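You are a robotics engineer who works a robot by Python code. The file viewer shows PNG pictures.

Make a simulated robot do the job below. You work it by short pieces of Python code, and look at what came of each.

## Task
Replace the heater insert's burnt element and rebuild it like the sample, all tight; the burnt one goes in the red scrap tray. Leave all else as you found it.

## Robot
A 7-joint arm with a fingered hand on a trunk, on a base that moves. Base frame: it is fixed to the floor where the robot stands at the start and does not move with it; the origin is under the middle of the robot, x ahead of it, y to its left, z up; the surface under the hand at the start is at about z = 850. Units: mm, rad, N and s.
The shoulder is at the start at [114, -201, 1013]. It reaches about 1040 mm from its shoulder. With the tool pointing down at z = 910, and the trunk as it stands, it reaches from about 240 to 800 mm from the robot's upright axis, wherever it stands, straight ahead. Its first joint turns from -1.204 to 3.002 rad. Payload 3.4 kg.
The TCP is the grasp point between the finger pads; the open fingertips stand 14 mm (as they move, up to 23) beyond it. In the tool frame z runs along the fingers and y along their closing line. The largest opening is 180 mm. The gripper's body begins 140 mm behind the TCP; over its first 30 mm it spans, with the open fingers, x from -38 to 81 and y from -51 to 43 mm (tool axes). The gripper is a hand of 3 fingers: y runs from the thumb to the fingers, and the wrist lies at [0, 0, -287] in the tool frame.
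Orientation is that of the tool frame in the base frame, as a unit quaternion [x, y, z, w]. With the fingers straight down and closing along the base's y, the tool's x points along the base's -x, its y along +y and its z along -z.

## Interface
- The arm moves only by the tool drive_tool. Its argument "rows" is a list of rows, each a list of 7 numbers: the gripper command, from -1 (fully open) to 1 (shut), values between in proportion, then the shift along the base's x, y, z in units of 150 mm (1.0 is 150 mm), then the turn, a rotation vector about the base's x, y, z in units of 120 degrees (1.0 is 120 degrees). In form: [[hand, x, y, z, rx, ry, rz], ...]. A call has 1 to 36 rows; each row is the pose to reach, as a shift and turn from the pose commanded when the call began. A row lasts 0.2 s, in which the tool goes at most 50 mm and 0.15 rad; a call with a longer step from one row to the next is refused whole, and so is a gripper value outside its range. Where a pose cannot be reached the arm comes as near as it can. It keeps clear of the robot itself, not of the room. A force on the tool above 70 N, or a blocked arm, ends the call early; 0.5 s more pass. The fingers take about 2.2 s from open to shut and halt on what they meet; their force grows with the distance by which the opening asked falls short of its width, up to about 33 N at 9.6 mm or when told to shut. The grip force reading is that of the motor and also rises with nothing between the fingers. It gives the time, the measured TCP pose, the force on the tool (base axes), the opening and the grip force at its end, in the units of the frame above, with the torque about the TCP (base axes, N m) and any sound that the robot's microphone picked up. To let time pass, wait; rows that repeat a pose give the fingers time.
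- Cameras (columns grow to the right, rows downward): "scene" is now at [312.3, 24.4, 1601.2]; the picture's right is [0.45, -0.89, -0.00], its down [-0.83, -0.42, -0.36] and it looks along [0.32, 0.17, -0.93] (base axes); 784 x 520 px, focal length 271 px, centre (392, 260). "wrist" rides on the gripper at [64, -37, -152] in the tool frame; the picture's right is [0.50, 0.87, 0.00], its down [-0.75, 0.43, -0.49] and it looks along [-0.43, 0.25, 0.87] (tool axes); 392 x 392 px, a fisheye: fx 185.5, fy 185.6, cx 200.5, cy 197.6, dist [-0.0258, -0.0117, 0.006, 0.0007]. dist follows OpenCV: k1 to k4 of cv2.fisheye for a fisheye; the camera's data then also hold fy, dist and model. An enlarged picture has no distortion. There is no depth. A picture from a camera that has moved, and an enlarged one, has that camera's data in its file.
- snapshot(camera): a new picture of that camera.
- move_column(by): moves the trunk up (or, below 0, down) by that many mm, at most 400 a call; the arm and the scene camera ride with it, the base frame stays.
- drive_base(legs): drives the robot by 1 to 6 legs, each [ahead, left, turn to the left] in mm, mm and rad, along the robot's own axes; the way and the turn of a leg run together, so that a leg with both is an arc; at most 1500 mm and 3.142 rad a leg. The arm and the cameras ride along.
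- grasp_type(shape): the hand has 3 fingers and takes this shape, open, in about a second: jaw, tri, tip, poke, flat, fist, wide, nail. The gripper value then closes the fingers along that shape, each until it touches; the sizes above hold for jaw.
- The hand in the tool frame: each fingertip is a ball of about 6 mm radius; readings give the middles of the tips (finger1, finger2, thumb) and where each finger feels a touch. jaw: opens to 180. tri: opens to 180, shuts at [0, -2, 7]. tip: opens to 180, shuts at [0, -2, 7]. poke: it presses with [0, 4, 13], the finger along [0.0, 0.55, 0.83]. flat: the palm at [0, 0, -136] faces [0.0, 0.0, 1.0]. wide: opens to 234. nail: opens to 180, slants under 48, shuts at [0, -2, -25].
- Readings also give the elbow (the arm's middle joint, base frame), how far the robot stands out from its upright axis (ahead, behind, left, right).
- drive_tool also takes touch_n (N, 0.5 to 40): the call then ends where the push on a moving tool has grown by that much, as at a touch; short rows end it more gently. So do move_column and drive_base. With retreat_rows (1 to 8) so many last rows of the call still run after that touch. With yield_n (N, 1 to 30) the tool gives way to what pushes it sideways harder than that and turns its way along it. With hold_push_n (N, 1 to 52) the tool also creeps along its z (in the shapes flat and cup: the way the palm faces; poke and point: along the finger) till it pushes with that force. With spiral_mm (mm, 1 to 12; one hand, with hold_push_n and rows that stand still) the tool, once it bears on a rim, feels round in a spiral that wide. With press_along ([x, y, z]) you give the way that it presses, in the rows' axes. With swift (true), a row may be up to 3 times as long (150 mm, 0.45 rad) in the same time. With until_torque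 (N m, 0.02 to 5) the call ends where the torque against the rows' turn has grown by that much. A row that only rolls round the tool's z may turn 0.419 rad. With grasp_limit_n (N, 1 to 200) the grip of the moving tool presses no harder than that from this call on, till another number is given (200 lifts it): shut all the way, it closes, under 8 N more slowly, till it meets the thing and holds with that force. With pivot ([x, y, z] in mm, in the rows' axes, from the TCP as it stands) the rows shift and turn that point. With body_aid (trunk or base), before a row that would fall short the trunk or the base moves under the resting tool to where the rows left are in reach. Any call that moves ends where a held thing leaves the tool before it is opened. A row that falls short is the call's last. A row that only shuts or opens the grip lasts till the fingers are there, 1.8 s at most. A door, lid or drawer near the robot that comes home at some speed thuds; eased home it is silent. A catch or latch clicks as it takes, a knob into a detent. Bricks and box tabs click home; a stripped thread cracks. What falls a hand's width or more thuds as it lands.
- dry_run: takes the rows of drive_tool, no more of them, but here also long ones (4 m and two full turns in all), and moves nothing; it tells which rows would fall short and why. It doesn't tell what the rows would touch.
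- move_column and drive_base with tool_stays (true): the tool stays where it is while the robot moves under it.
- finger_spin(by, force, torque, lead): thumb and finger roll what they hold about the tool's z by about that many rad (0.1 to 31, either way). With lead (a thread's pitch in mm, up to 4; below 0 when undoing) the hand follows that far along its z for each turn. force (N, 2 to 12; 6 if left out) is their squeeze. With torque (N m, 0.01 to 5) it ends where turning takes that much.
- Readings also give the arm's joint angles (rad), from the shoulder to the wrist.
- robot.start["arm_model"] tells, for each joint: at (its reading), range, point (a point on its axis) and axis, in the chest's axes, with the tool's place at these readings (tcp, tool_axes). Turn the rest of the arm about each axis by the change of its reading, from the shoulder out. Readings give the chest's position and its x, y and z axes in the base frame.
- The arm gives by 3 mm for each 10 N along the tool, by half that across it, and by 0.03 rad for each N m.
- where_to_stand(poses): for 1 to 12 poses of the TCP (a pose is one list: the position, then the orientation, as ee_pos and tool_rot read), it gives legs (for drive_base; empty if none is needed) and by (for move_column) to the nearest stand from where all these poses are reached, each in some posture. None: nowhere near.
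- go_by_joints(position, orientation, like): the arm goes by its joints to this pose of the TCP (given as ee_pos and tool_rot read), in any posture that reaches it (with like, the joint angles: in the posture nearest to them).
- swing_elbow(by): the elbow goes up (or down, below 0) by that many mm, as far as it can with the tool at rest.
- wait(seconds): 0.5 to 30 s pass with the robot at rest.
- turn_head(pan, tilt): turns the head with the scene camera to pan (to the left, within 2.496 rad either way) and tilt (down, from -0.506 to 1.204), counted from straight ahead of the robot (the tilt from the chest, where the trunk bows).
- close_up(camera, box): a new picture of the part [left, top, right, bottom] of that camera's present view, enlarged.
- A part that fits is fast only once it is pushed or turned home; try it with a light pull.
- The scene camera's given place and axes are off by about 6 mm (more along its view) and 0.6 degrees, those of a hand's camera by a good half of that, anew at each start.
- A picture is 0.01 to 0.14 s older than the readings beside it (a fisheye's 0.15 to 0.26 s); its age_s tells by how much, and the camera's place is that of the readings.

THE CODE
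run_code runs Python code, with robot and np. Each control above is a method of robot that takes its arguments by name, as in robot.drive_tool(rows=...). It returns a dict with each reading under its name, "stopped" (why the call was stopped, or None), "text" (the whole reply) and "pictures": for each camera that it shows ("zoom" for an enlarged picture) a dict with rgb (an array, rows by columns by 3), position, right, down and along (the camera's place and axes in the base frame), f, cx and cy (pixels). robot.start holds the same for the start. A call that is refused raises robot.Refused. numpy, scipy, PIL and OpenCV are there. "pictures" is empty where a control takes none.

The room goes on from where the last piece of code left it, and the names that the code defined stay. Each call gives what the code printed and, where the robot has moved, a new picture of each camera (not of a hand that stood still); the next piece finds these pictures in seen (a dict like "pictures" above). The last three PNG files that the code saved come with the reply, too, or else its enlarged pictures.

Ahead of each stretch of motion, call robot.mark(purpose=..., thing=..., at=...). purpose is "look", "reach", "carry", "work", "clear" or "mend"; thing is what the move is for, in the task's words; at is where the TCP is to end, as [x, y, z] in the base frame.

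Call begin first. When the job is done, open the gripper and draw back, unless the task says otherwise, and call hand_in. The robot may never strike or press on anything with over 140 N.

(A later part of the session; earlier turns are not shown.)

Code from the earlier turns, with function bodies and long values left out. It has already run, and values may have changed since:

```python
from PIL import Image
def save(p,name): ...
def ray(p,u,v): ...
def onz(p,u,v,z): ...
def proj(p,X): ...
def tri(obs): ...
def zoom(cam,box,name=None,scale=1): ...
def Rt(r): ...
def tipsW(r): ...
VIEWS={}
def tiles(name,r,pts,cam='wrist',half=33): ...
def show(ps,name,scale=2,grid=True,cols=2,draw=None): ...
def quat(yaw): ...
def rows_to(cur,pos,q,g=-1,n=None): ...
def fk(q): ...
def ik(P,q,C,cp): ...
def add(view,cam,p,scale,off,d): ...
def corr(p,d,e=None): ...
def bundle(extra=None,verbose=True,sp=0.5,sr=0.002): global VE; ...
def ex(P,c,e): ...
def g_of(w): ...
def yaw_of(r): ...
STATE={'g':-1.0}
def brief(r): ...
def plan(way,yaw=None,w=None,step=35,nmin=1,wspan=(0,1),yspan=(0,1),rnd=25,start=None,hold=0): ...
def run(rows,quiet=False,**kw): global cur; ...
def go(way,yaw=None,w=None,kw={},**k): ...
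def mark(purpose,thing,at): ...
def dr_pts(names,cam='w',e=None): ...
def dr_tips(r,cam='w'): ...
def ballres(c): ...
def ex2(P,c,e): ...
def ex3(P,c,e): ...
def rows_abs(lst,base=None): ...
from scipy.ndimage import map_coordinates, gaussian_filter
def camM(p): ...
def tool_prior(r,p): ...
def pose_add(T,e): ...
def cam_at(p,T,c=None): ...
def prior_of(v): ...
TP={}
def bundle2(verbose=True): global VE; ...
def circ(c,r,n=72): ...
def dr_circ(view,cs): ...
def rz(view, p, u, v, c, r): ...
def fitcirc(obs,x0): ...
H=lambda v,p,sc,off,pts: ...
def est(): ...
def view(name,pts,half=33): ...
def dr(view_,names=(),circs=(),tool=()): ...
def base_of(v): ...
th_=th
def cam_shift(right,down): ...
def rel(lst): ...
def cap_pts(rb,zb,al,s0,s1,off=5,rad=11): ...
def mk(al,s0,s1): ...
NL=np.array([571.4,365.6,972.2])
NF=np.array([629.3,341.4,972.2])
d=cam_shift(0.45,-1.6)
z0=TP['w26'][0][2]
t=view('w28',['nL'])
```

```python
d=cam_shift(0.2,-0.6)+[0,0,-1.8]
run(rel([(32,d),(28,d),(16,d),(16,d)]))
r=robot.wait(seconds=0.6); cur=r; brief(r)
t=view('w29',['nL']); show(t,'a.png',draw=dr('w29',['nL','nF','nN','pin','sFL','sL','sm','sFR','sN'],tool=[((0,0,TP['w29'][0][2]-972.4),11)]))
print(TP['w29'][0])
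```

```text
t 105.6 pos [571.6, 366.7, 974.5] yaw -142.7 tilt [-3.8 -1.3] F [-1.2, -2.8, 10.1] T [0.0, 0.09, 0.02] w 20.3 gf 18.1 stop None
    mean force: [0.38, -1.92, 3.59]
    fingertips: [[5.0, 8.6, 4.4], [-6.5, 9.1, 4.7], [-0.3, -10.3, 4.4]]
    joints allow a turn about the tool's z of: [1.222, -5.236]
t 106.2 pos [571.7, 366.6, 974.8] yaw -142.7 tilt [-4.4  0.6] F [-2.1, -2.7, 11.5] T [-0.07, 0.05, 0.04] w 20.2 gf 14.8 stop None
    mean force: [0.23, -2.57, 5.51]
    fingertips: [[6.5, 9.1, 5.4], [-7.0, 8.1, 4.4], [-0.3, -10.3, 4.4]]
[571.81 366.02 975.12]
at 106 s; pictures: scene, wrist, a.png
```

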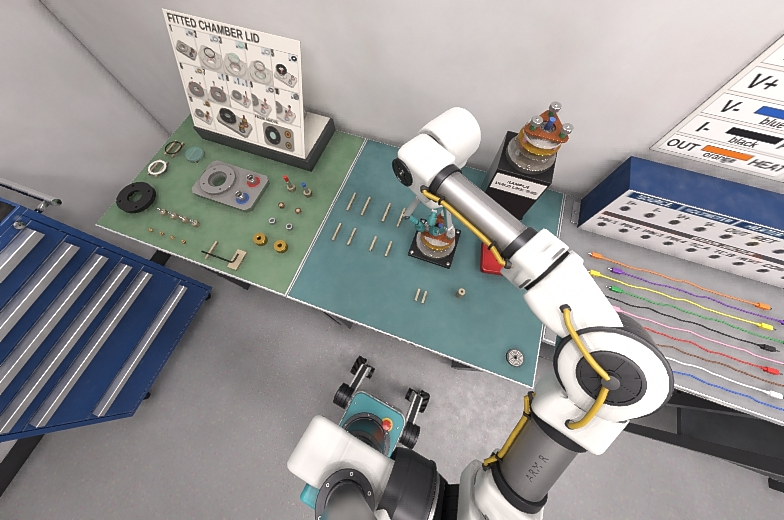

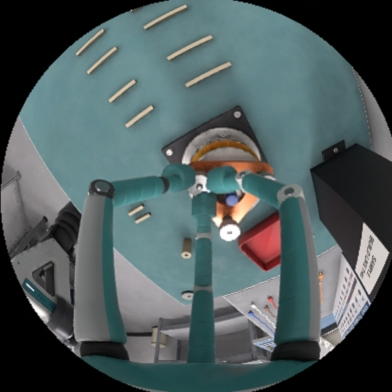

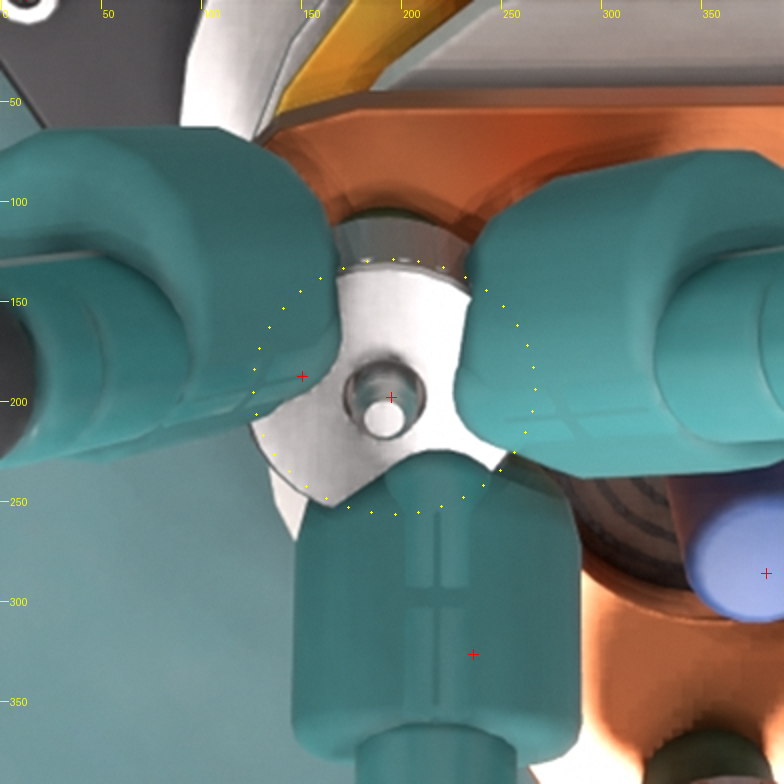

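```python
run(rel([(16,(0,0,0))]*2),grasp_limit_n=4)
ts=[]
for k in range(4):
    r=robot.wait(seconds=0.5); cur=r; brief(r)
    ts+=view('w30',['nL'])
show(ts,'a.png')
```

```text
t 107.2 pos [573.1, 365.2, 976.4] yaw -142.7 tilt [-2.5  1.3] F [-0.9, -2.4, 18.0] T [-0.1, -0.02, 0.08] w 18.9 gf 4.7 stop None
    mean force: [0.3, -2.3, 7.51]
    fingertips: [[8.2, 8.3, 6.5], [-10.6, 8.3, 5.8], [0.0, -12.2, 6.9]]
    joints allow a turn about the tool's z of: [1.222, -5.236]
t 107.7 pos [573.0, 365.4, 976.8] yaw -142.7 tilt [-2.5  1.3] F [-0.2, -3.5, 15.8] T [-0.05, 0.01, 0.03] w 17.5 gf 3.8 stop None
    mean force: [0.75, -2.74, 11.97]
    fingertips: [[9.7, 8.4, 6.3], [-10.6, 8.3, 5.8], [0.3, -12.9, 6.0]]
    touch: [[7.7, 6.1, 5.9], [-9.0, 6.1, 5.7], [0.5, -9.7, 5.9]]
t 108.2 pos [573.0, 365.4, 976.9] yaw -142.7 tilt [-2.5  1.3] F [0.0, -2.9, 12.4] T [-0.02, -0.01, 0.02] w 17.5 gf 3.6 stop None
    mean force: [0.39, -2.67, 12.01]
    fingertips: [[9.7, 8.4, 6.3], [-10.6, 8.3, 5.8], [0.3, -12.9, 6.0]]
t 108.7 pos [573.0, 365.4, 976.9] yaw -142.7 tilt [-2.5  1.3] F [0.8, -1.5, 7.7] T [0.08, 0.04, -0.03] w 17.5 gf 4.0 stop None
    mean force: [0.55, -2.45, 12.03]
    fingertips: [[9.7, 8.4, 6.3], [-10.6, 8.3, 5.8], [0.3, -12.9, 6.0]]
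    touch: [[8.3, 6.0, 5.6], [-9.4, 6.4, 6.3], [0.0, -9.5, 6.2]]
t 109.2 pos [572.7, 365.2, 976.4] yaw -142.7 tilt [-2.5  1.3] F [0.1, -3.7, 20.9] T [-0.05, -0.03, 0.02] w 17.5 gf 4.0 stop None
    mean force: [0.27, -2.29, 12.38]
    fingertips: [[9.7, 8.4, 6.3], [-10.6, 8.3, 5.8], [0.3, -12.9, 6.0]]
at 109 s; pictures: scene, wrist, a.png
```

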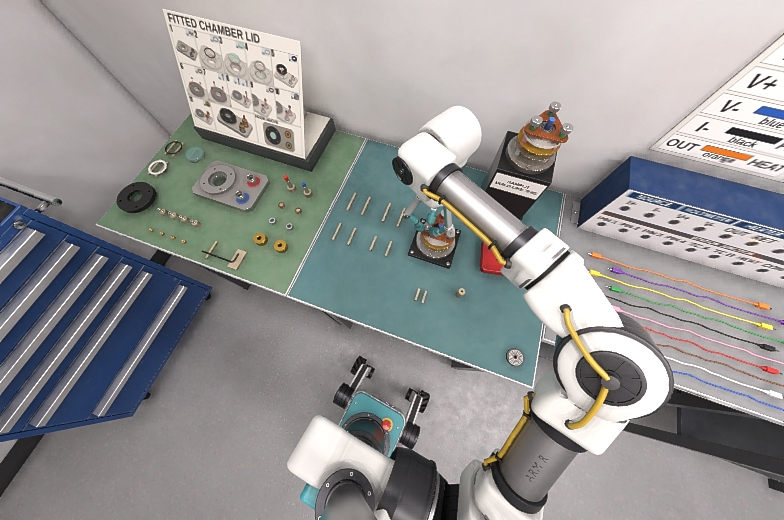

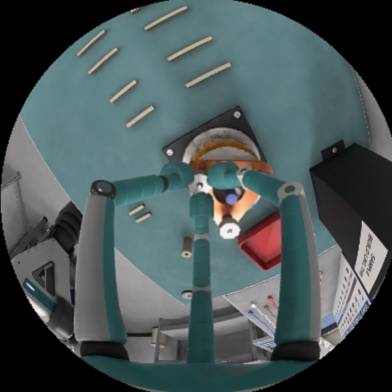

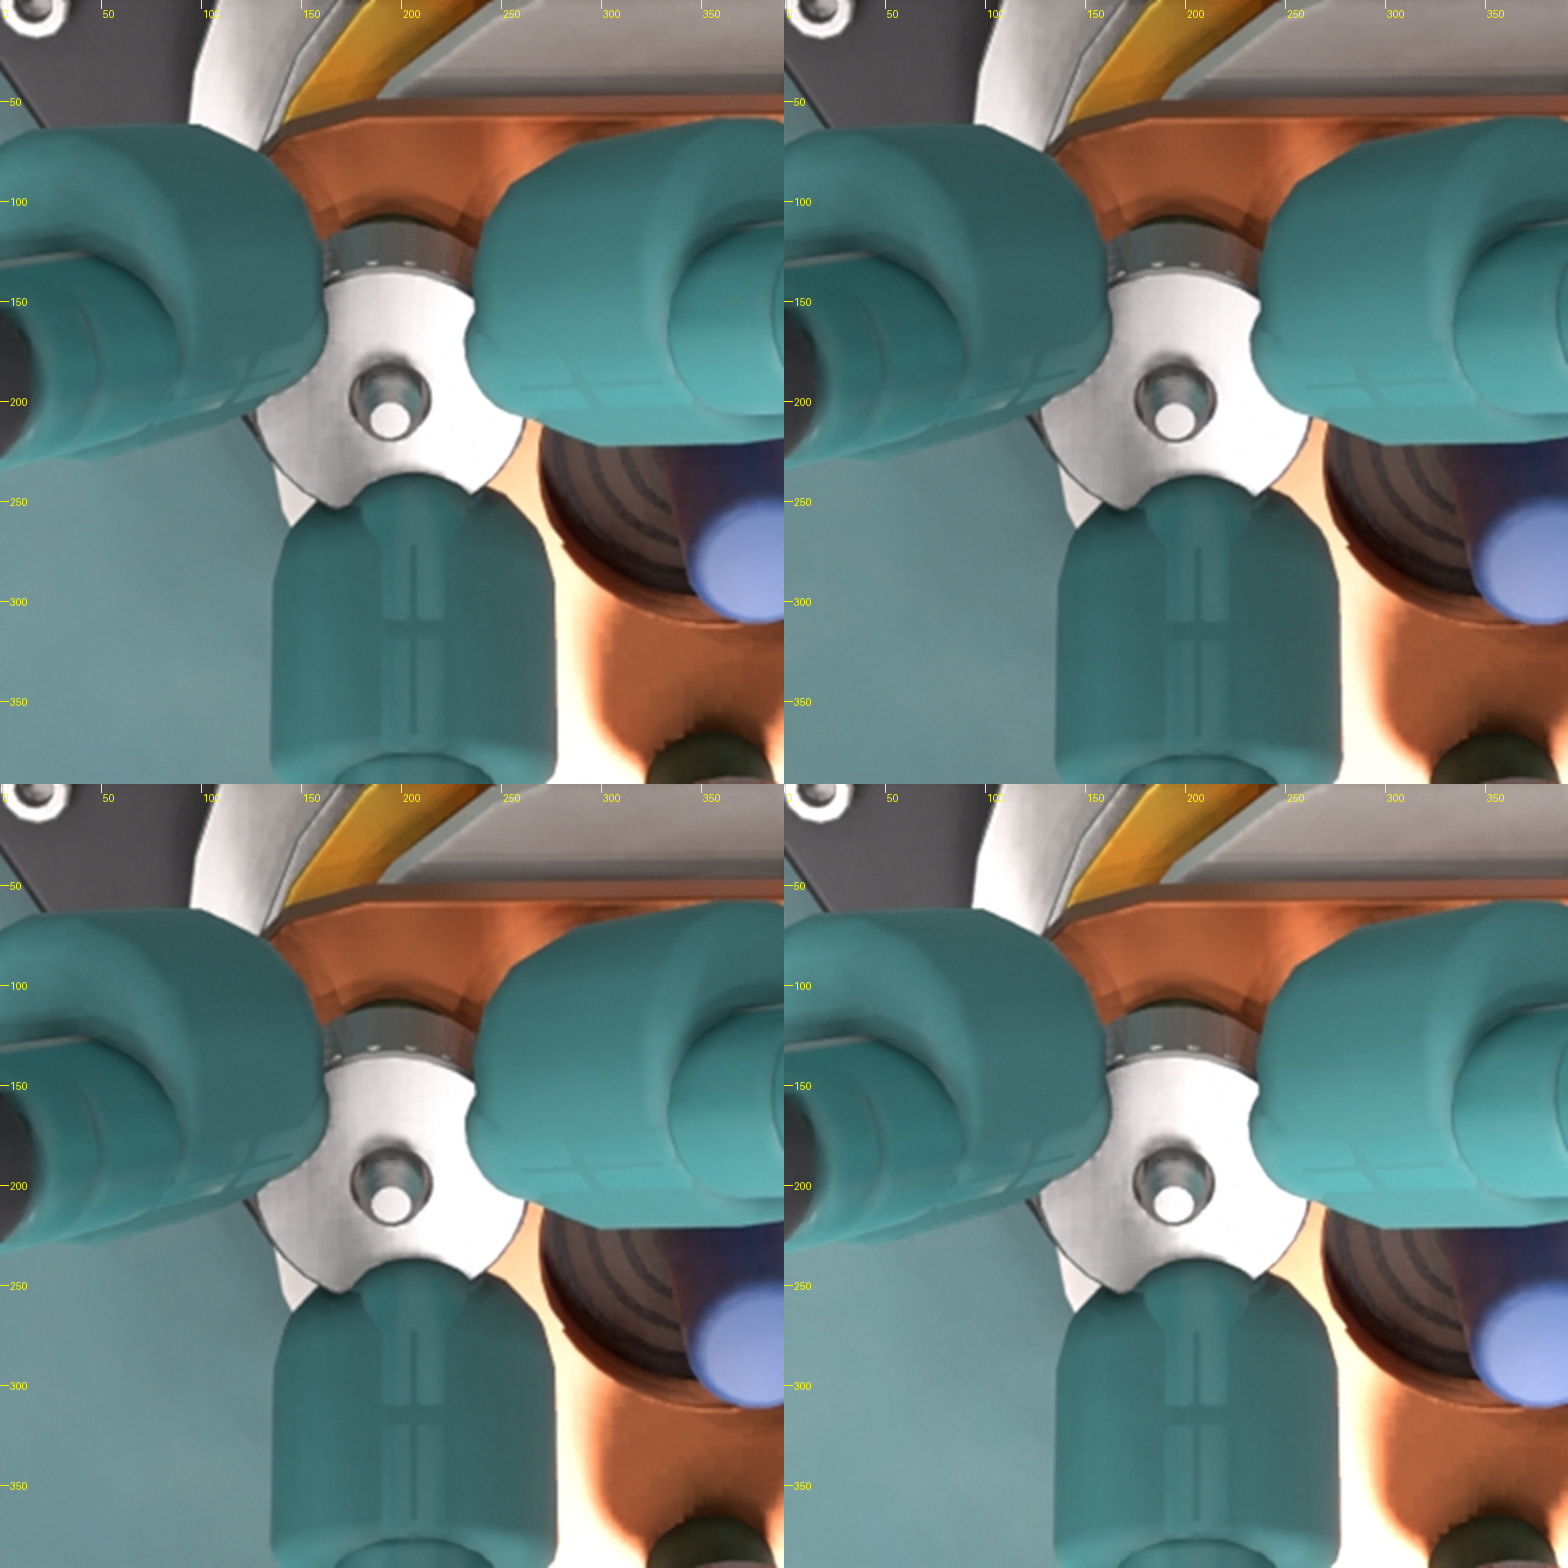

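```python
def sample(n=3,s=0.5):
    global cur
    for k in range(n):
        r=robot.wait(seconds=s); cur=r
        print('  z',r['ee_pos'][2],'F',r['force'],'mean',r['mean force'],'w',r['width'],'gf',r['gripper_force'],'r',np.hypot(*np.array(r['fingertips'])[:,:2].T).round(1),'tz',np.array(r['fingertips'])[:,2],'touch',r.get('touch'))
run(rel([(29,(0,0,0)),(29,(0,0,-1)),(29,(0,0,-1))]))
run(rel([(16,(0,0,0))]*2),grasp_limit_n=2)
sample(3)
```

```text
t 111.1 pos [572.2, 365.7, 972.0] yaw -142.6 tilt [-3.2  3.1] F [-0.7, 0.1, -0.3] T [0.03, 0.01, -0.01] w 27.6 gf 0.0 stop None
    fingertips: [[18.2, 10.2, 7.0], [-16.7, 9.4, 6.7], [0.8, -21.5, 7.0]]
    joints allow a turn about the tool's z of: [1.222, -5.236]
t 112.1 pos [573.4, 367.0, 973.5] yaw -142.7 tilt [-0.6  1.9] F [0.8, -1.4, 4.8] T [-0.02, 0.02, 0.0] w 17.8 gf 2.0 stop None
    mean force: [0.51, -0.84, 2.01]
    fingertips: [[11.9, 7.8, 6.9], [-14.1, 7.7, 6.8], [-0.4, -13.8, 7.7]]
    joints allow a turn about the tool's z of: [1.222, -5.236]
  z 973.0 F [0.1, -0.7, 5.8] mean [-0.16, -1.7, 5.18] w 17.6 gf 2.4 r [14.2 14.7 13.8] tz [6.9 7.2 7.7] touch None
  z 972.0 F [1.2, -2.0, 7.2] mean [0.57, -1.05, 5.44] w 17.6 gf 2.6 r [14.2 14.7 13.8] tz [6.9 7.2 7.7] touch None
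  z 971.9 F [0.6, -1.1, 1.6] mean [0.86, -1.34, 5.17] w 17.6 gf 1.6 r [14.2 14.7 13.8] tz [6.9 7.2 7.7] touch None
at 114 s; pictures: scene, wrist
```

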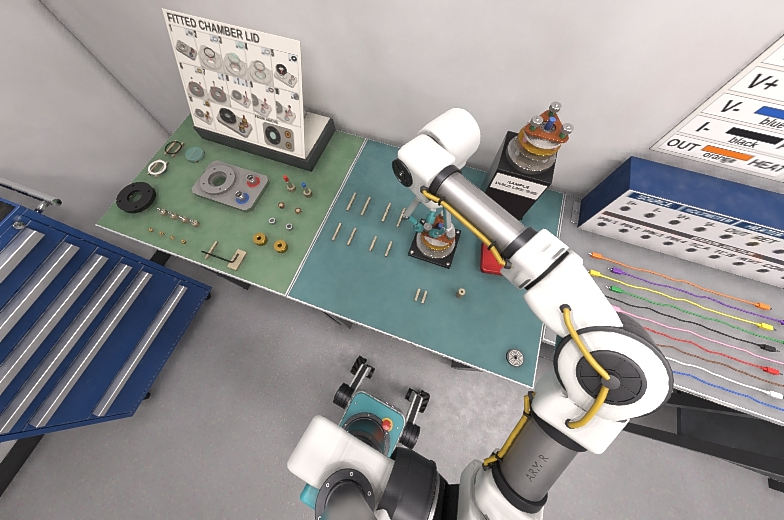

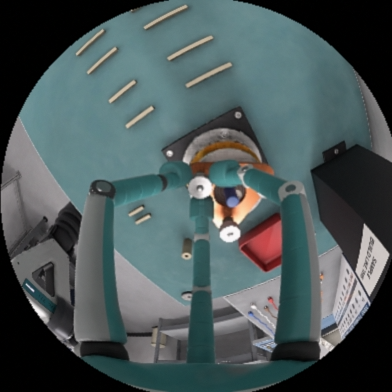

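```python
def roll_rows(ang,dz=0,w=None,step=0.36,hold=1,d=(0,0)):
    n=int(np.ceil(abs(ang)/step*1.15)); rows=[]
    for i in range(1,n+1):
        t=i/n; s=0.7*t+0.3*(3*t*t-2*t**3)
        rows.append([STATE['g'] if w is None else g_of(w),d[0]*s/150,d[1]*s/150,dz*s/150,0,0,ang*s/(2*np.pi/3)])
    return [[float(x) for x in r_] for r_ in rows+[rows[-1]]*hold]
mark('work','left knurled nut',NL+[0,0,1])
ta=view('w31',['nL'])
run(roll_rows(np.radians(240),0.5)); print(cur['joint angles'])
sample(1)
tb=view('w32',['nL']); show(ta+tb,'a.png')
```

```text
t 116.9 pos [571.5, 366.4, 971.8] yaw 97.2 tilt [-0.4  5.6] F [0.1, 0.5, -0.7] T [0.03, 0.01, -0.04] w 19.1 gf 1.6 stop None
    fingertips: [[13.4, 8.4, 7.1], [-14.1, 7.3, 6.7], [0.4, -15.8, 7.0]]
    touch: [[10.1, 5.1, 6.7], [-8.6, 6.2, 6.4], [0.8, -10.9, 6.7]]
    joints allow a turn about the tool's z of: [5.411, -1.047]
[2.281, 0.126, -1.443, 1.421, 1.941, -1.791, -1.904]
  z 971.8 F [-0.7, 0.9, 0.0] mean [-0.15, 0.6, 0.26] w 19.1 gf 1.7 r [15.8 15.9 15.8] tz [7.1 6.7 7. ] touch [[10.3, 5.2, 6.2], [-9.4, 6.1, 6.9], [1.1, -9.4, 6.3]]
at 117 s; pictures: scene, wrist, a.png
```

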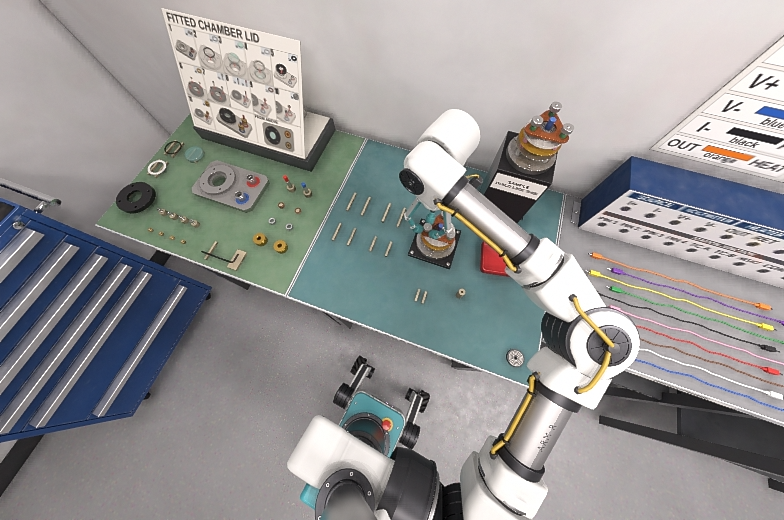

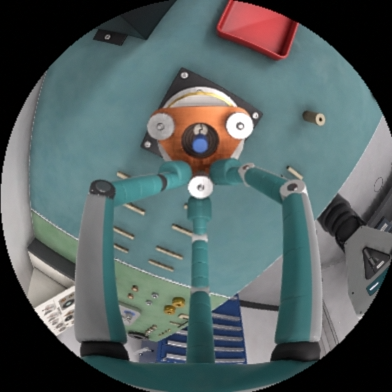

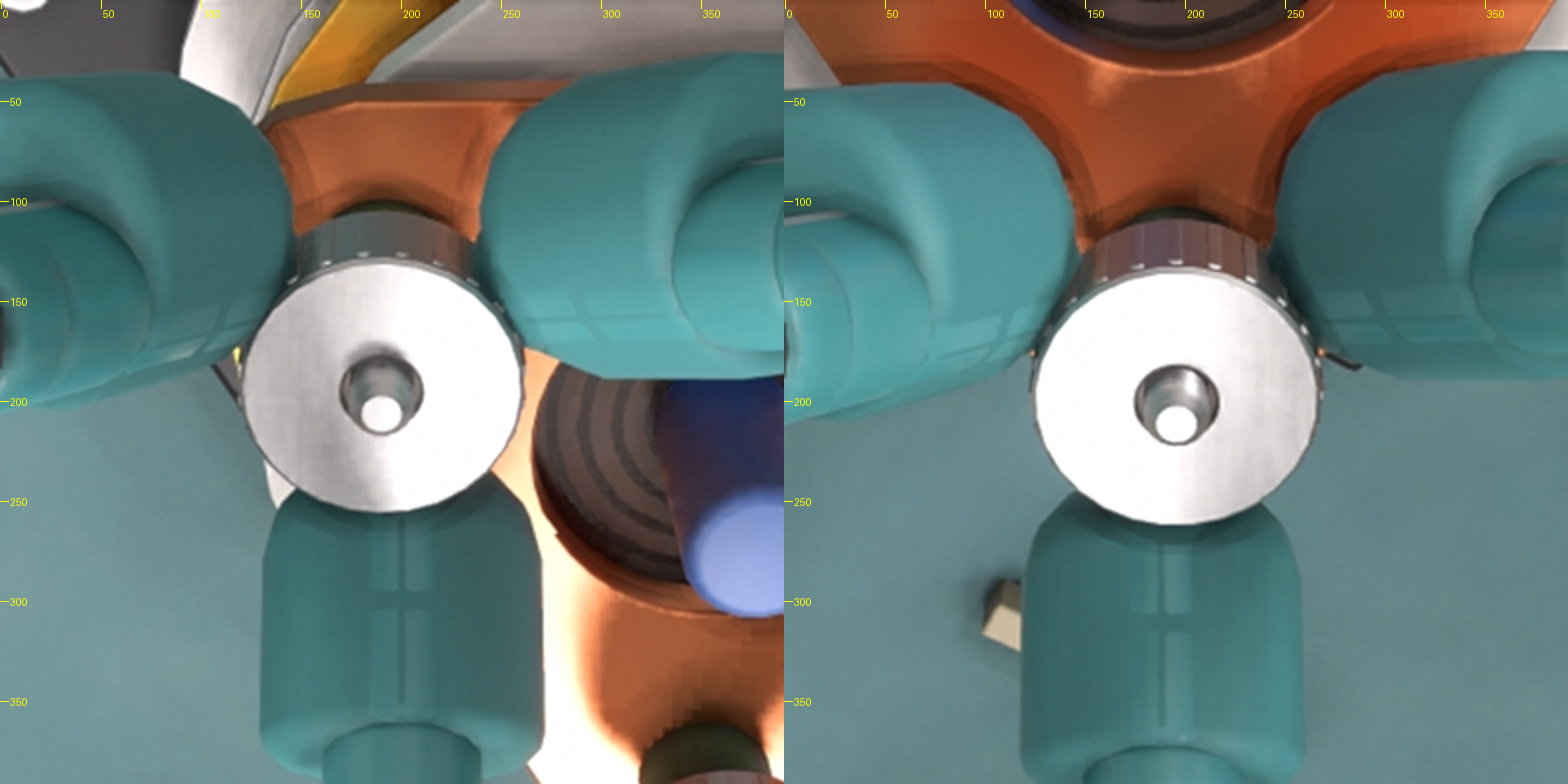

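```python
rows=roll_rows(np.radians(48),0.2,hold=0); rows+= [[*rows[-1][:3],2.7/150,*rows[-1][4:]]]*3
run(rows); print(cur['joint angles'])
tb=view('w33',['nL']); show(tb,'a.png')
```

```text
t 118.7 pos [571.4, 365.5, 974.0] yaw 145.2 tilt [-2.   6.9] F [-0.5, 0.4, -2.6] T [-0.01, 0.05, -0.03] w 18.7 gf 2.3 stop None
    mean force: [-0.56, 0.1, -2.25]
    fingertips: [[13.3, 8.6, 6.8], [-14.1, 7.3, 6.7], [0.4, -15.8, 7.0]]
    touch: [[10.4, 5.2, 6.6], [-9.2, 4.4, 7.4], [-0.1, -9.6, 7.0]]
    joints allow a turn about the tool's z of: [6.283, -0.175]
[2.265, 0.124, -1.41, 1.421, 1.922, -1.815, -2.735]
at 119 s; pictures: scene, wrist, a.png
```

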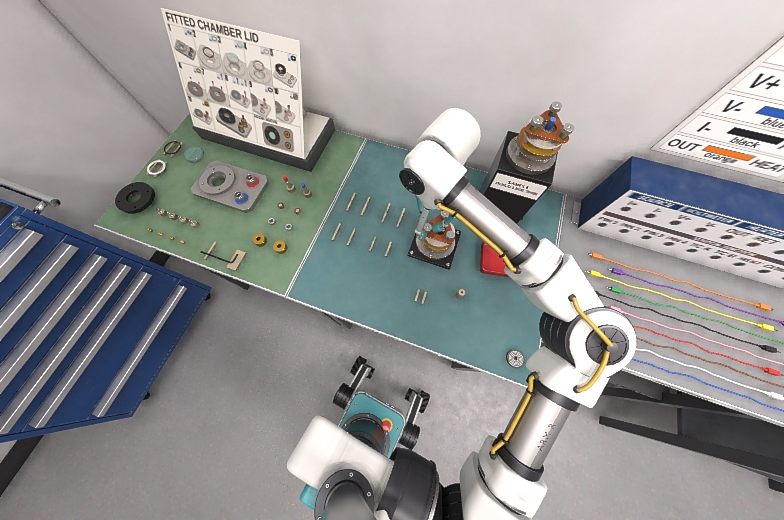

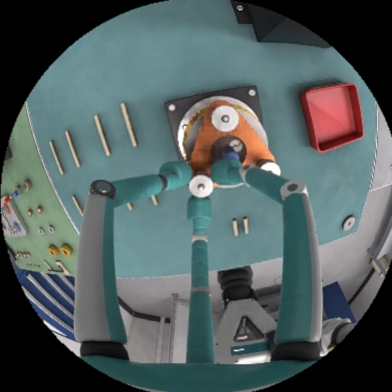

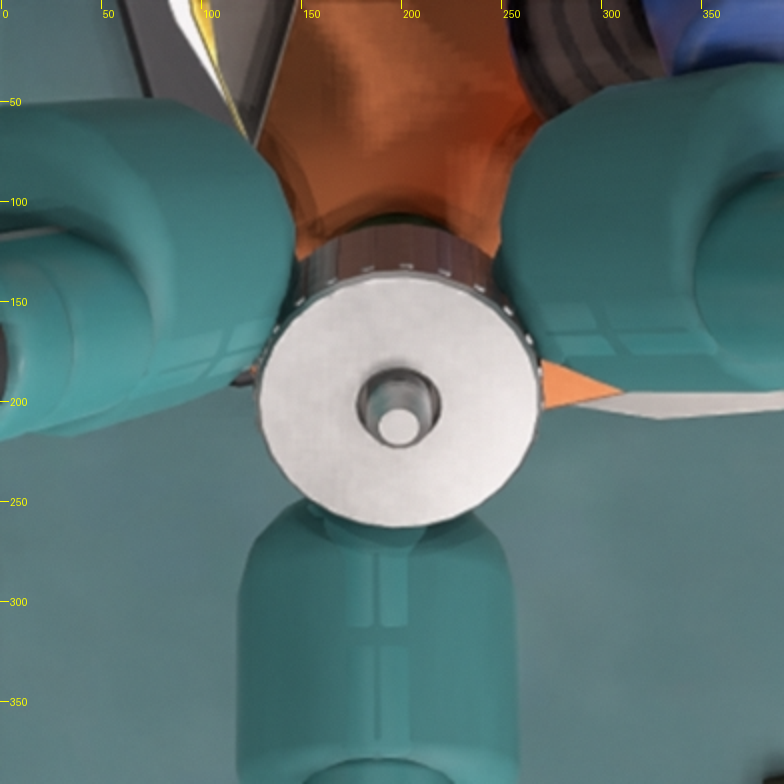

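```python
def fit_circle3d(p,T,c0,rad,pol=None,search=2.5,zfix=None,band=0.9):
    # fit a horizontal circle (world frame of pose T) to the strongest edges near it; returns centre xy at the given z, and radius
    q=cam_at(p,T); g=gaussian_filter(p['rgb'].astype(float),(0.8,0.8,0)); a=np.linspace(0,2*np.pi,60,endpoint=False)
    def score(c,r):
        U=np.stack([np.cos(a),np.sin(a),0*a],1); v=[]
        for rr in (r-0.2,r+0.2):
            u=proj(q,c+rr*U)-0.5; v.append(np.stack([map_coordinates(g[...,k],[u[:,1],u[:,0]],order=1,mode='nearest') for k in range(3)],1))
        d=v[0]-v[1]
        return np.minimum(np.linalg.norm(d,axis=1),60).mean() if pol is None else np.clip(pol*d.sum(1),-60,100).mean()
    best=(-1e9,)
    c0=np.array(c0,float)
    for dx in np.arange(-search,search+.01,.25):
        for dy in np.arange(-search,search+.01,.25):
            s=score(c0+[dx,dy,0],rad)
            if s>best[0]: best=(s,dx,dy)
    from scipy.optimize import minimize
    o=minimize(lambda x:-score(c0+[x[0],x[1],0],x[2]),[best[1],best[2],rad],method='Nelder-Mead',options=dict(initial_simplex=np.array([best[1],best[2],rad])+np.vstack([np.zeros(3),np.eye(3)*.15]),xatol=.01))
    return c0+[o.x[0],o.x[1],0],o.x[2],-o.fun
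def nut_rise(v,c=None,i=0,z=972.2):
    c=NL if c is None else c
    p=VIEWS[v]['tiles'][i]; T=TP[v]
    top,r1,s1=fit_circle3d(p,T,[*c[:2],z],10.8,search=2.5)
    q=cam_at(p,T)
    dirc=(top-q['position']); k=np.linalg.norm(dirc[:2])/-dirc[2]; e=dirc[:2]/np.linalg.norm(dirc[:2])
    tip,r2,s2=fit_circle3d(p,T,[*top[:2],976.3],1.4,pol=1,search=1.75)
    off=top[:2]-tip[:2]
    return dict(rise=round(z-972.2+(off@e)/k,2),side=round(off@[-e[1],e[0]],2),r1=round(r1,2),r2=round(r2,2),tip=tip[:2])
for v in ['w4','w5','w26','w28','w31','w32','w33']: print(v,nut_rise(v))
print('w7 L',nut_rise('w7',NL,2),'w7 F',nut_rise('w7',NF,3))
ims=[]
for v in ['w4','w28','w31','w32','w33']:
    p=VIEWS[v]['tiles'][0]; u=proj(cam_at(p,TP[v]),NL)[0].astype(int)
    ims.append(np.array(Image.fromarray(p['rgb'][u[1]-40:u[1]+40,u[0]-40:u[0]+40]).resize((320,320),Image.BICUBIC)))
Image.fromarray(np.hstack(ims)).save('a.png')
```

```text
w4 {'rise': np.float64(-0.07), 'side': np.float64(-0.24), 'r1': np.float64(10.85), 'r2': np.float64(1.5), 'tip': array([571.72, 365.46])}
w5 {'rise': np.float64(0.17), 'side': np.float64(-0.0), 'r1': np.float64(10.65), 'r2': np.float64(1.53), 'tip': array([571.81, 365.54])}
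w26 {'rise': np.float64(0.24), 'side': np.float64(-0.23), 'r1': np.float64(10.85), 'r2': np.float64(1.4), 'tip': array([571.46, 366.66])}
w28 {'rise': np.float64(0.48), 'side': np.float64(0.1), 'r1': np.float64(10.81), 'r2': np.float64(1.4), 'tip': array([571.92, 366.62])}
w31 {'rise': np.float64(0.46), 'side': np.float64(0.1), 'r1': np.float64(10.82), 'r2': np.float64(1.4), 'tip': array([570.85, 366.16])}
w32 {'rise': np.float64(0.0), 'side': np.float64(0.0), 'r1': np.float64(10.79), 'r2': np.float64(1.4), 'tip': array([571.24, 365.64])}
w33 {'rise': np.float64(0.5), 'side': np.float64(0.02), 'r1': np.float64(10.8), 'r2': np.float64(1.4), 'tip': array([570.9 , 364.85])}
w7 L {'rise': np.float64(0.01), 'side': np.float64(0.01), 'r1': np.float64(10.81), 'r2': np.float64(1.4), 'tip': array([571.77, 366.14])} w7 F {'rise': np.float64(-0.07), 'side': np.float64(0.03), 'r1': np.float64(10.8), 'r2': np.float64(1.44), 'tip': array([629.72, 341.7 ])}
at 119 s; pictures: a.png
```

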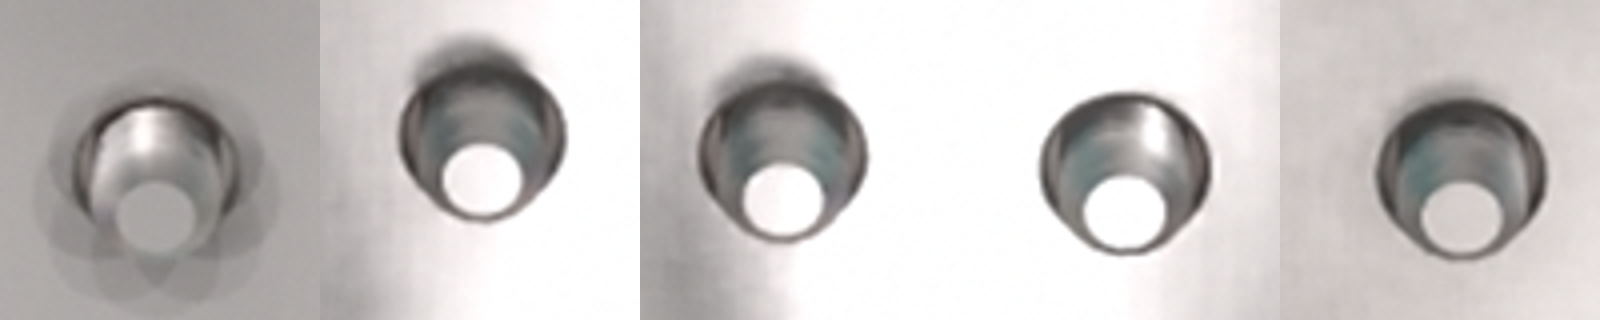

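```python
run(roll_rows(np.radians(-288),-2.0))
sample(1)
run(rel([(14,(0,0,0))]*2),grasp_limit_n=7)
sample(2)
```

```text
t 122.8 pos [572.0, 365.3, 972.5] yaw -142.5 tilt [-6.4  6.3] F [-0.2, 0.2, 0.9] T [-0.01, 0.0, 0.04] w 17.8 gf 1.9 stop None
    fingertips: [[13.7, 7.4, 7.6], [-14.8, 7.5, 7.8], [0.4, -15.8, 7.0]]
    touch: [[9.0, 4.3, 6.4], [-9.5, 4.7, 8.1], [-0.2, -9.9, 7.2]]
    joints allow a turn about the tool's z of: [1.222, -5.236]
  z 972.5 F [-1.4, 0.6, -0.4] mean [-0.72, 0.0, 0.61] w 18.0 gf 1.5 r [15.6 16.6 15.8] tz [7.6 7.8 7. ] touch [[9.0, 5.1, 7.2], [-8.6, 6.3, 8.0], [0.1, -10.2, 6.6]]
t 123.9 pos [571.8, 365.2, 972.4] yaw -142.5 tilt [-6.3 -0. ] F [-1.3, -0.5, -0.3] T [-0.01, 0.03, 0.02] w 17.5 gf 5.2 stop None
    mean force: [-1.3, 0.21, -0.16]
    fingertips: [[13.7, 7.4, 7.6], [-13.2, 8.2, 7.6], [-0.9, -14.1, 6.8]]
    touch: [[8.7, 5.5, 6.1], [-9.1, 5.3, 8.0], [0.4, -10.0, 7.1]]
    joints allow a turn about the tool's z of: [1.222, -5.236]
  z 972.4 F [-1.0, 0.1, 0.4] mean [-1.67, 0.13, 0.14] w 17.5 gf 5.0 r [15.6 15.5 14.1] tz [7.6 7.6 6.8] touch [[8.8, 5.4, 7.6], [-8.5, 6.0, 8.3], [-0.1, -9.9, 7.0]]
  z 972.4 F [-1.5, 0.9, -1.2] mean [-1.62, 0.19, -0.26] w 17.9 gf 4.6 r [15.6 15.5 14.1] tz [7.6 7.6 6.8] touch [[9.4, 4.9, 7.7], [-8.6, 6.3, 7.6], [0.1, -10.4, 7.2]]
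at 125 s; pictures: scene, wrist
```

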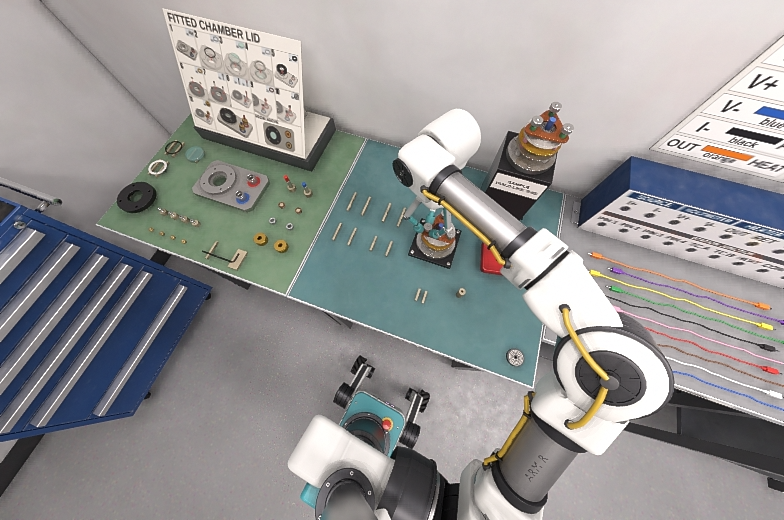

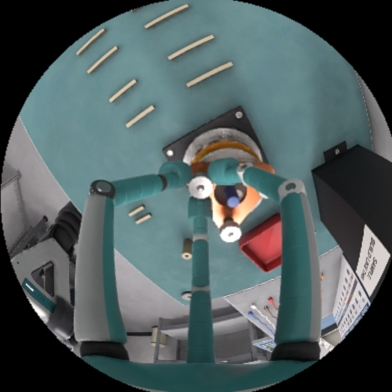

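```python
ts=view('w34',['nL'])
for k in range(3):
    run(roll_rows(np.radians(11),0,step=0.1,hold=1),quiet=True); print(cur['wrist_torque'],cur['force'],cur['gripper_force'],cur['fingertips'],cur.get('touch'),'%.1f'%np.degrees(yaw_of(cur)),cur['text'].count('sound'))
    ts+=view('w35',['nL'])
show(ts,'a.png')
```

```text
[-0.05, 0.05, -0.06] [-3.1, -0.5, -1.0] 7.0 [[12.0, 7.6, 6.6], [-13.9, 6.5, 6.5], [-0.9, -14.1, 6.8]] [[8.2, 4.7, 7.3], [-9.9, 7.0, 7.2], [1.3, -10.1, 7.3]] -131.7 0
[-0.01, 0.06, -0.11] [-2.9, -0.1, -0.6] 6.7 [[12.5, 7.4, 7.0], [-12.0, 6.3, 7.4], [-0.9, -14.1, 6.8]] [[9.3, 4.1, 6.6], [-10.1, 6.2, 6.8], [1.3, -10.3, 6.4]] -121.1 0
[0.0, 0.01, -0.08] [-1.8, -1.5, -0.7] 7.4 [[13.2, 7.2, 7.1], [-13.1, 8.7, 7.5], [-0.9, -14.1, 6.8]] [[10.1, 4.9, 7.4], [-9.0, 6.9, 7.1], [1.6, -10.2, 7.2]] -110.1 0
at 128 s; pictures: scene, wrist, a.png
```

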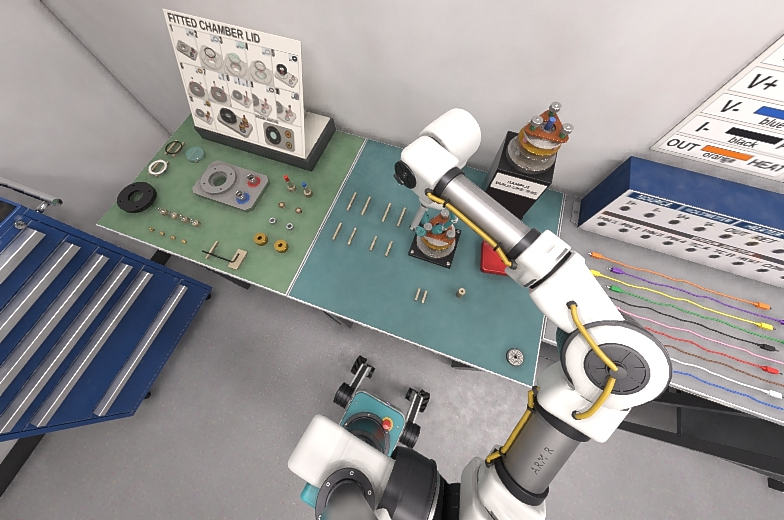

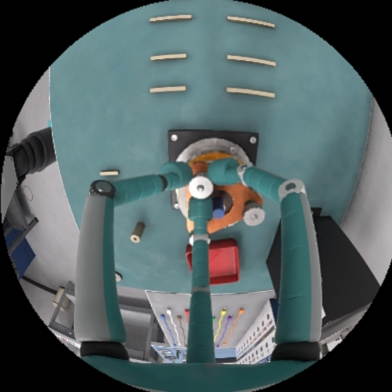

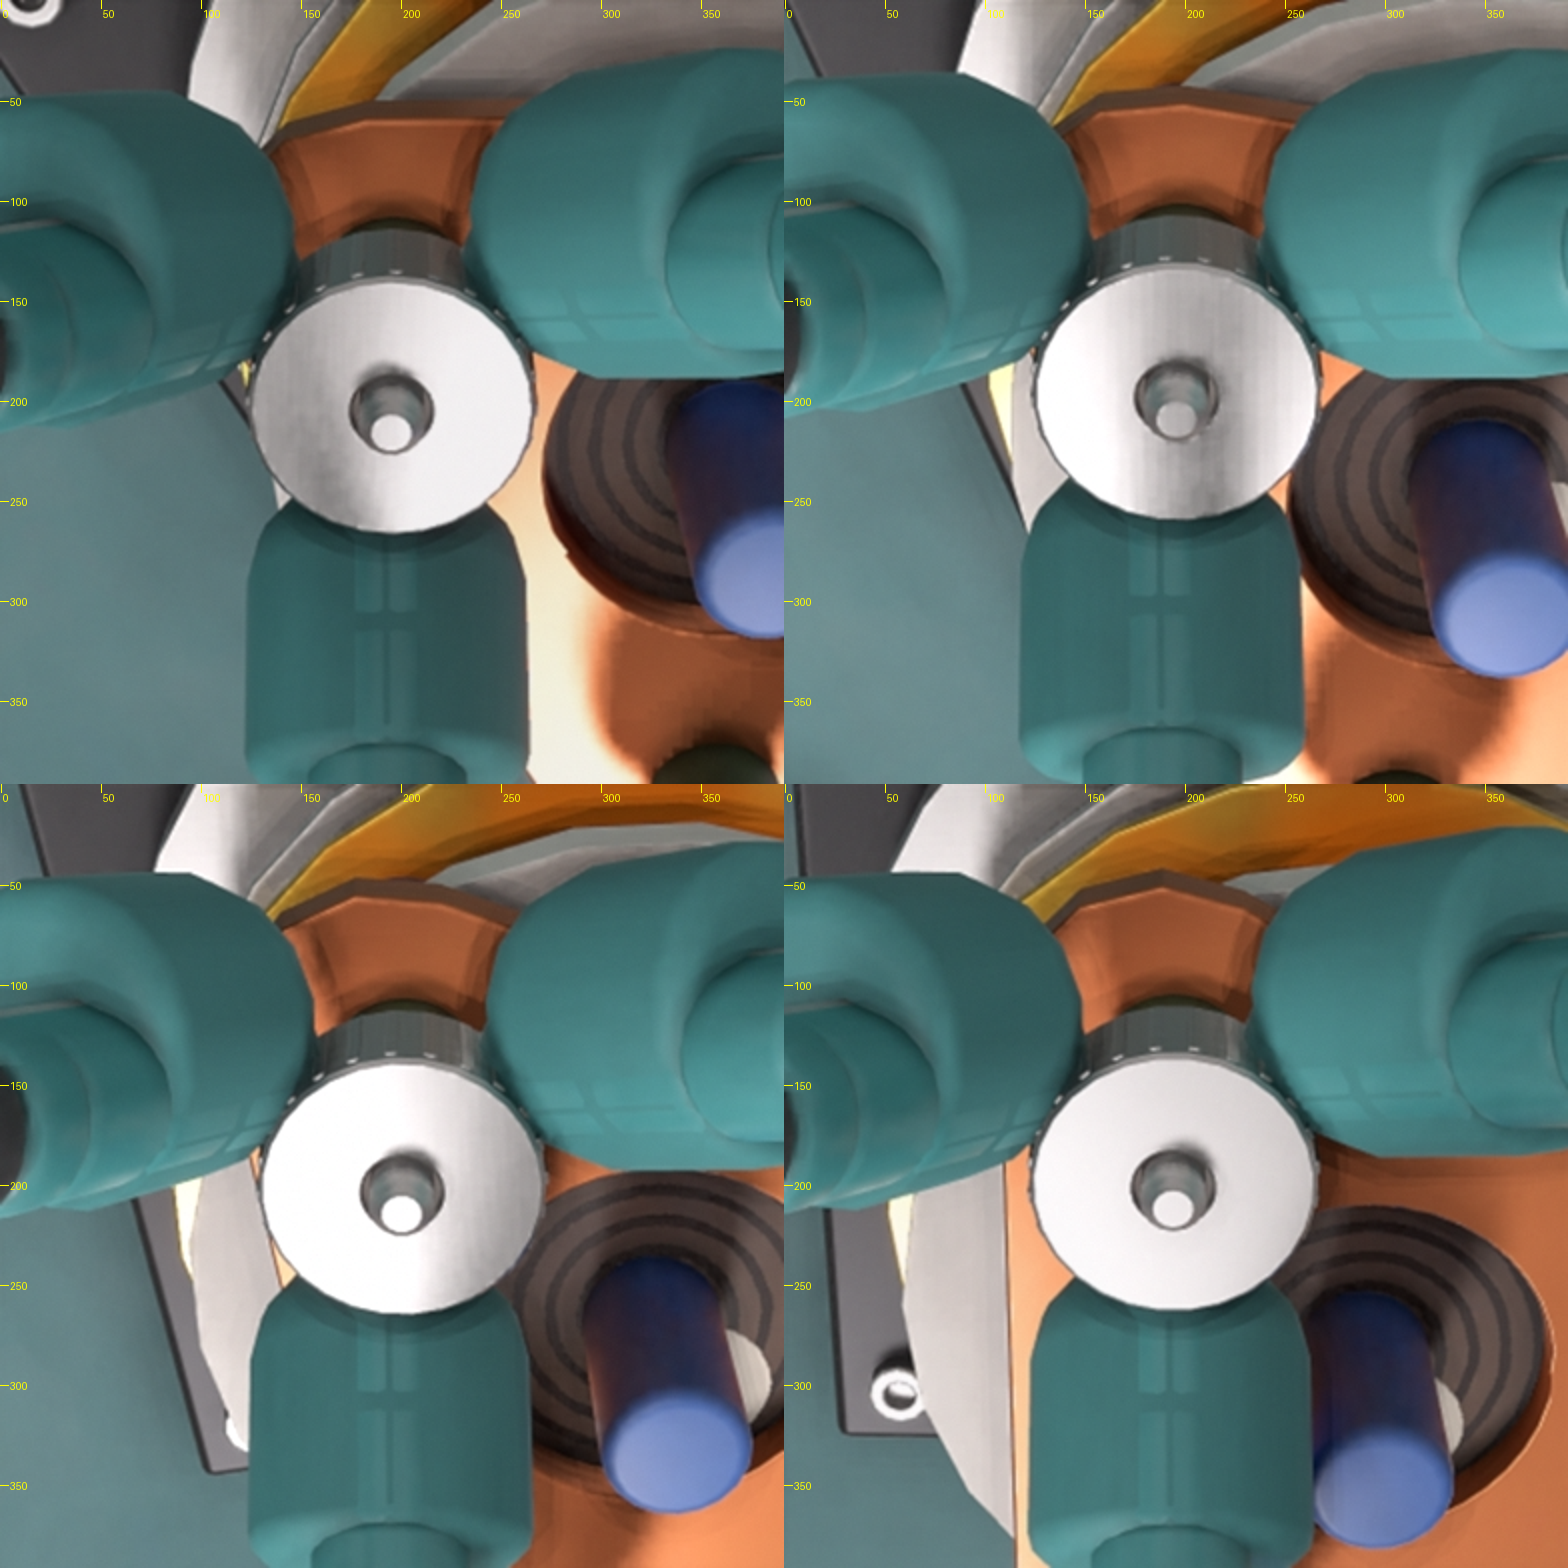

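```python
run(roll_rows(np.radians(255),0.8))
t=view('w36',['nL']); show(t,'a.png'); print(nut_rise('w36'))
```

```text
t 131.8 pos [573.2, 366.4, 972.8] yaw 145.2 tilt [-3.2  3.1] F [1.2, 0.4, 0.3] T [-0.02, 0.0, 0.01] w 13.8 gf 1.1 stop None
    fingertips: [[10.6, 5.5, 7.0], [-10.8, 7.0, 6.8], [0.7, -12.2, 7.0]]
    touch: [[9.6, 5.4, 6.6], [-8.5, 5.3, 6.6], [0.7, -10.1, 7.2]]
    joints allow a turn about the tool's z of: [6.283, -0.175]
{'rise': np.float64(0.99), 'side': np.float64(0.04), 'r1': np.float64(10.55), 'r2': np.float64(1.4), 'tip': array([571.82, 366.91])}
at 132 s; pictures: scene, wrist, a.png
```

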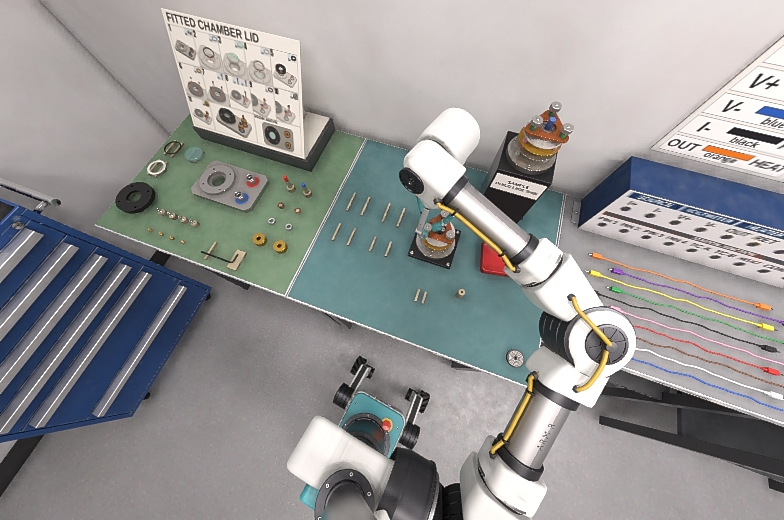

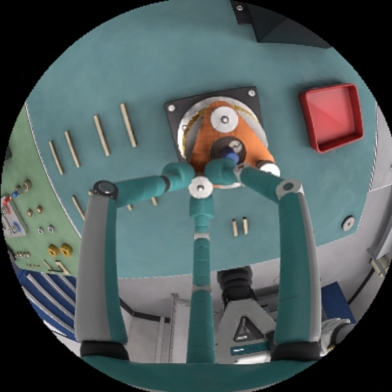

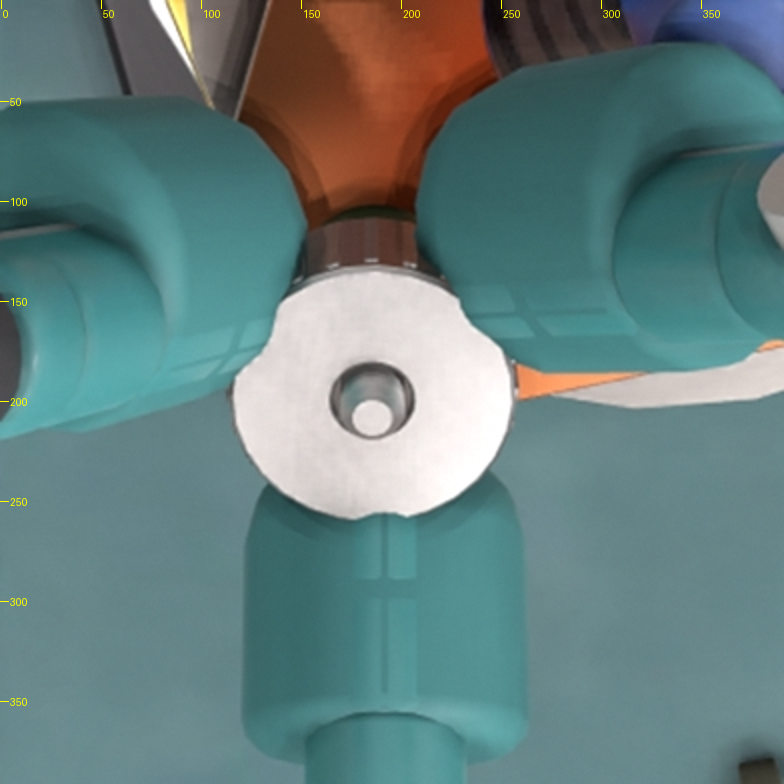

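```python
sample(3)
t=view('w37',['nL']); print(nut_rise('w37'))
p=zoom('scene',[410,205,460,250],'b.png',1.5)
```

```text
z 972.9 F [0.9, -0.3, 0.7] mean [0.67, -0.11, 0.47] w 13.1 gf 2.2 r [11.9 12.5 12.2] tz [7.  6.7 7. ] touch [[10.1, 5.5, 6.6], [-9.2, 6.5, 8.2], [0.4, -9.5, 7.0]]
  z 972.9 F [1.2, 0.1, 0.5] mean [1.36, -0.28, -0.11] w 13.0 gf 2.0 r [13.5 12.5 12.2] tz [6.9 6.7 7. ] touch [[10.1, 5.4, 5.7], [-8.5, 5.5, 6.0], [-0.7, -10.2, 7.2]]
  z 972.9 F [0.6, -0.1, 0.4] mean [0.72, -0.54, 0.49] w 13.6 gf 0.3 r [13.5 12.8 12.2] tz [6.9 7.4 7. ] touch [[10.2, 5.7, 7.1], [-8.6, 5.1, 7.4], [-0.1, -10.3, 7.1]]
{'rise': np.float64(0.95), 'side': np.float64(0.29), 'r1': np.float64(10.75), 'r2': np.float64(1.4), 'tip': array([571.53, 366.94])}
at 133 s; pictures: scene, wrist, b.png
```

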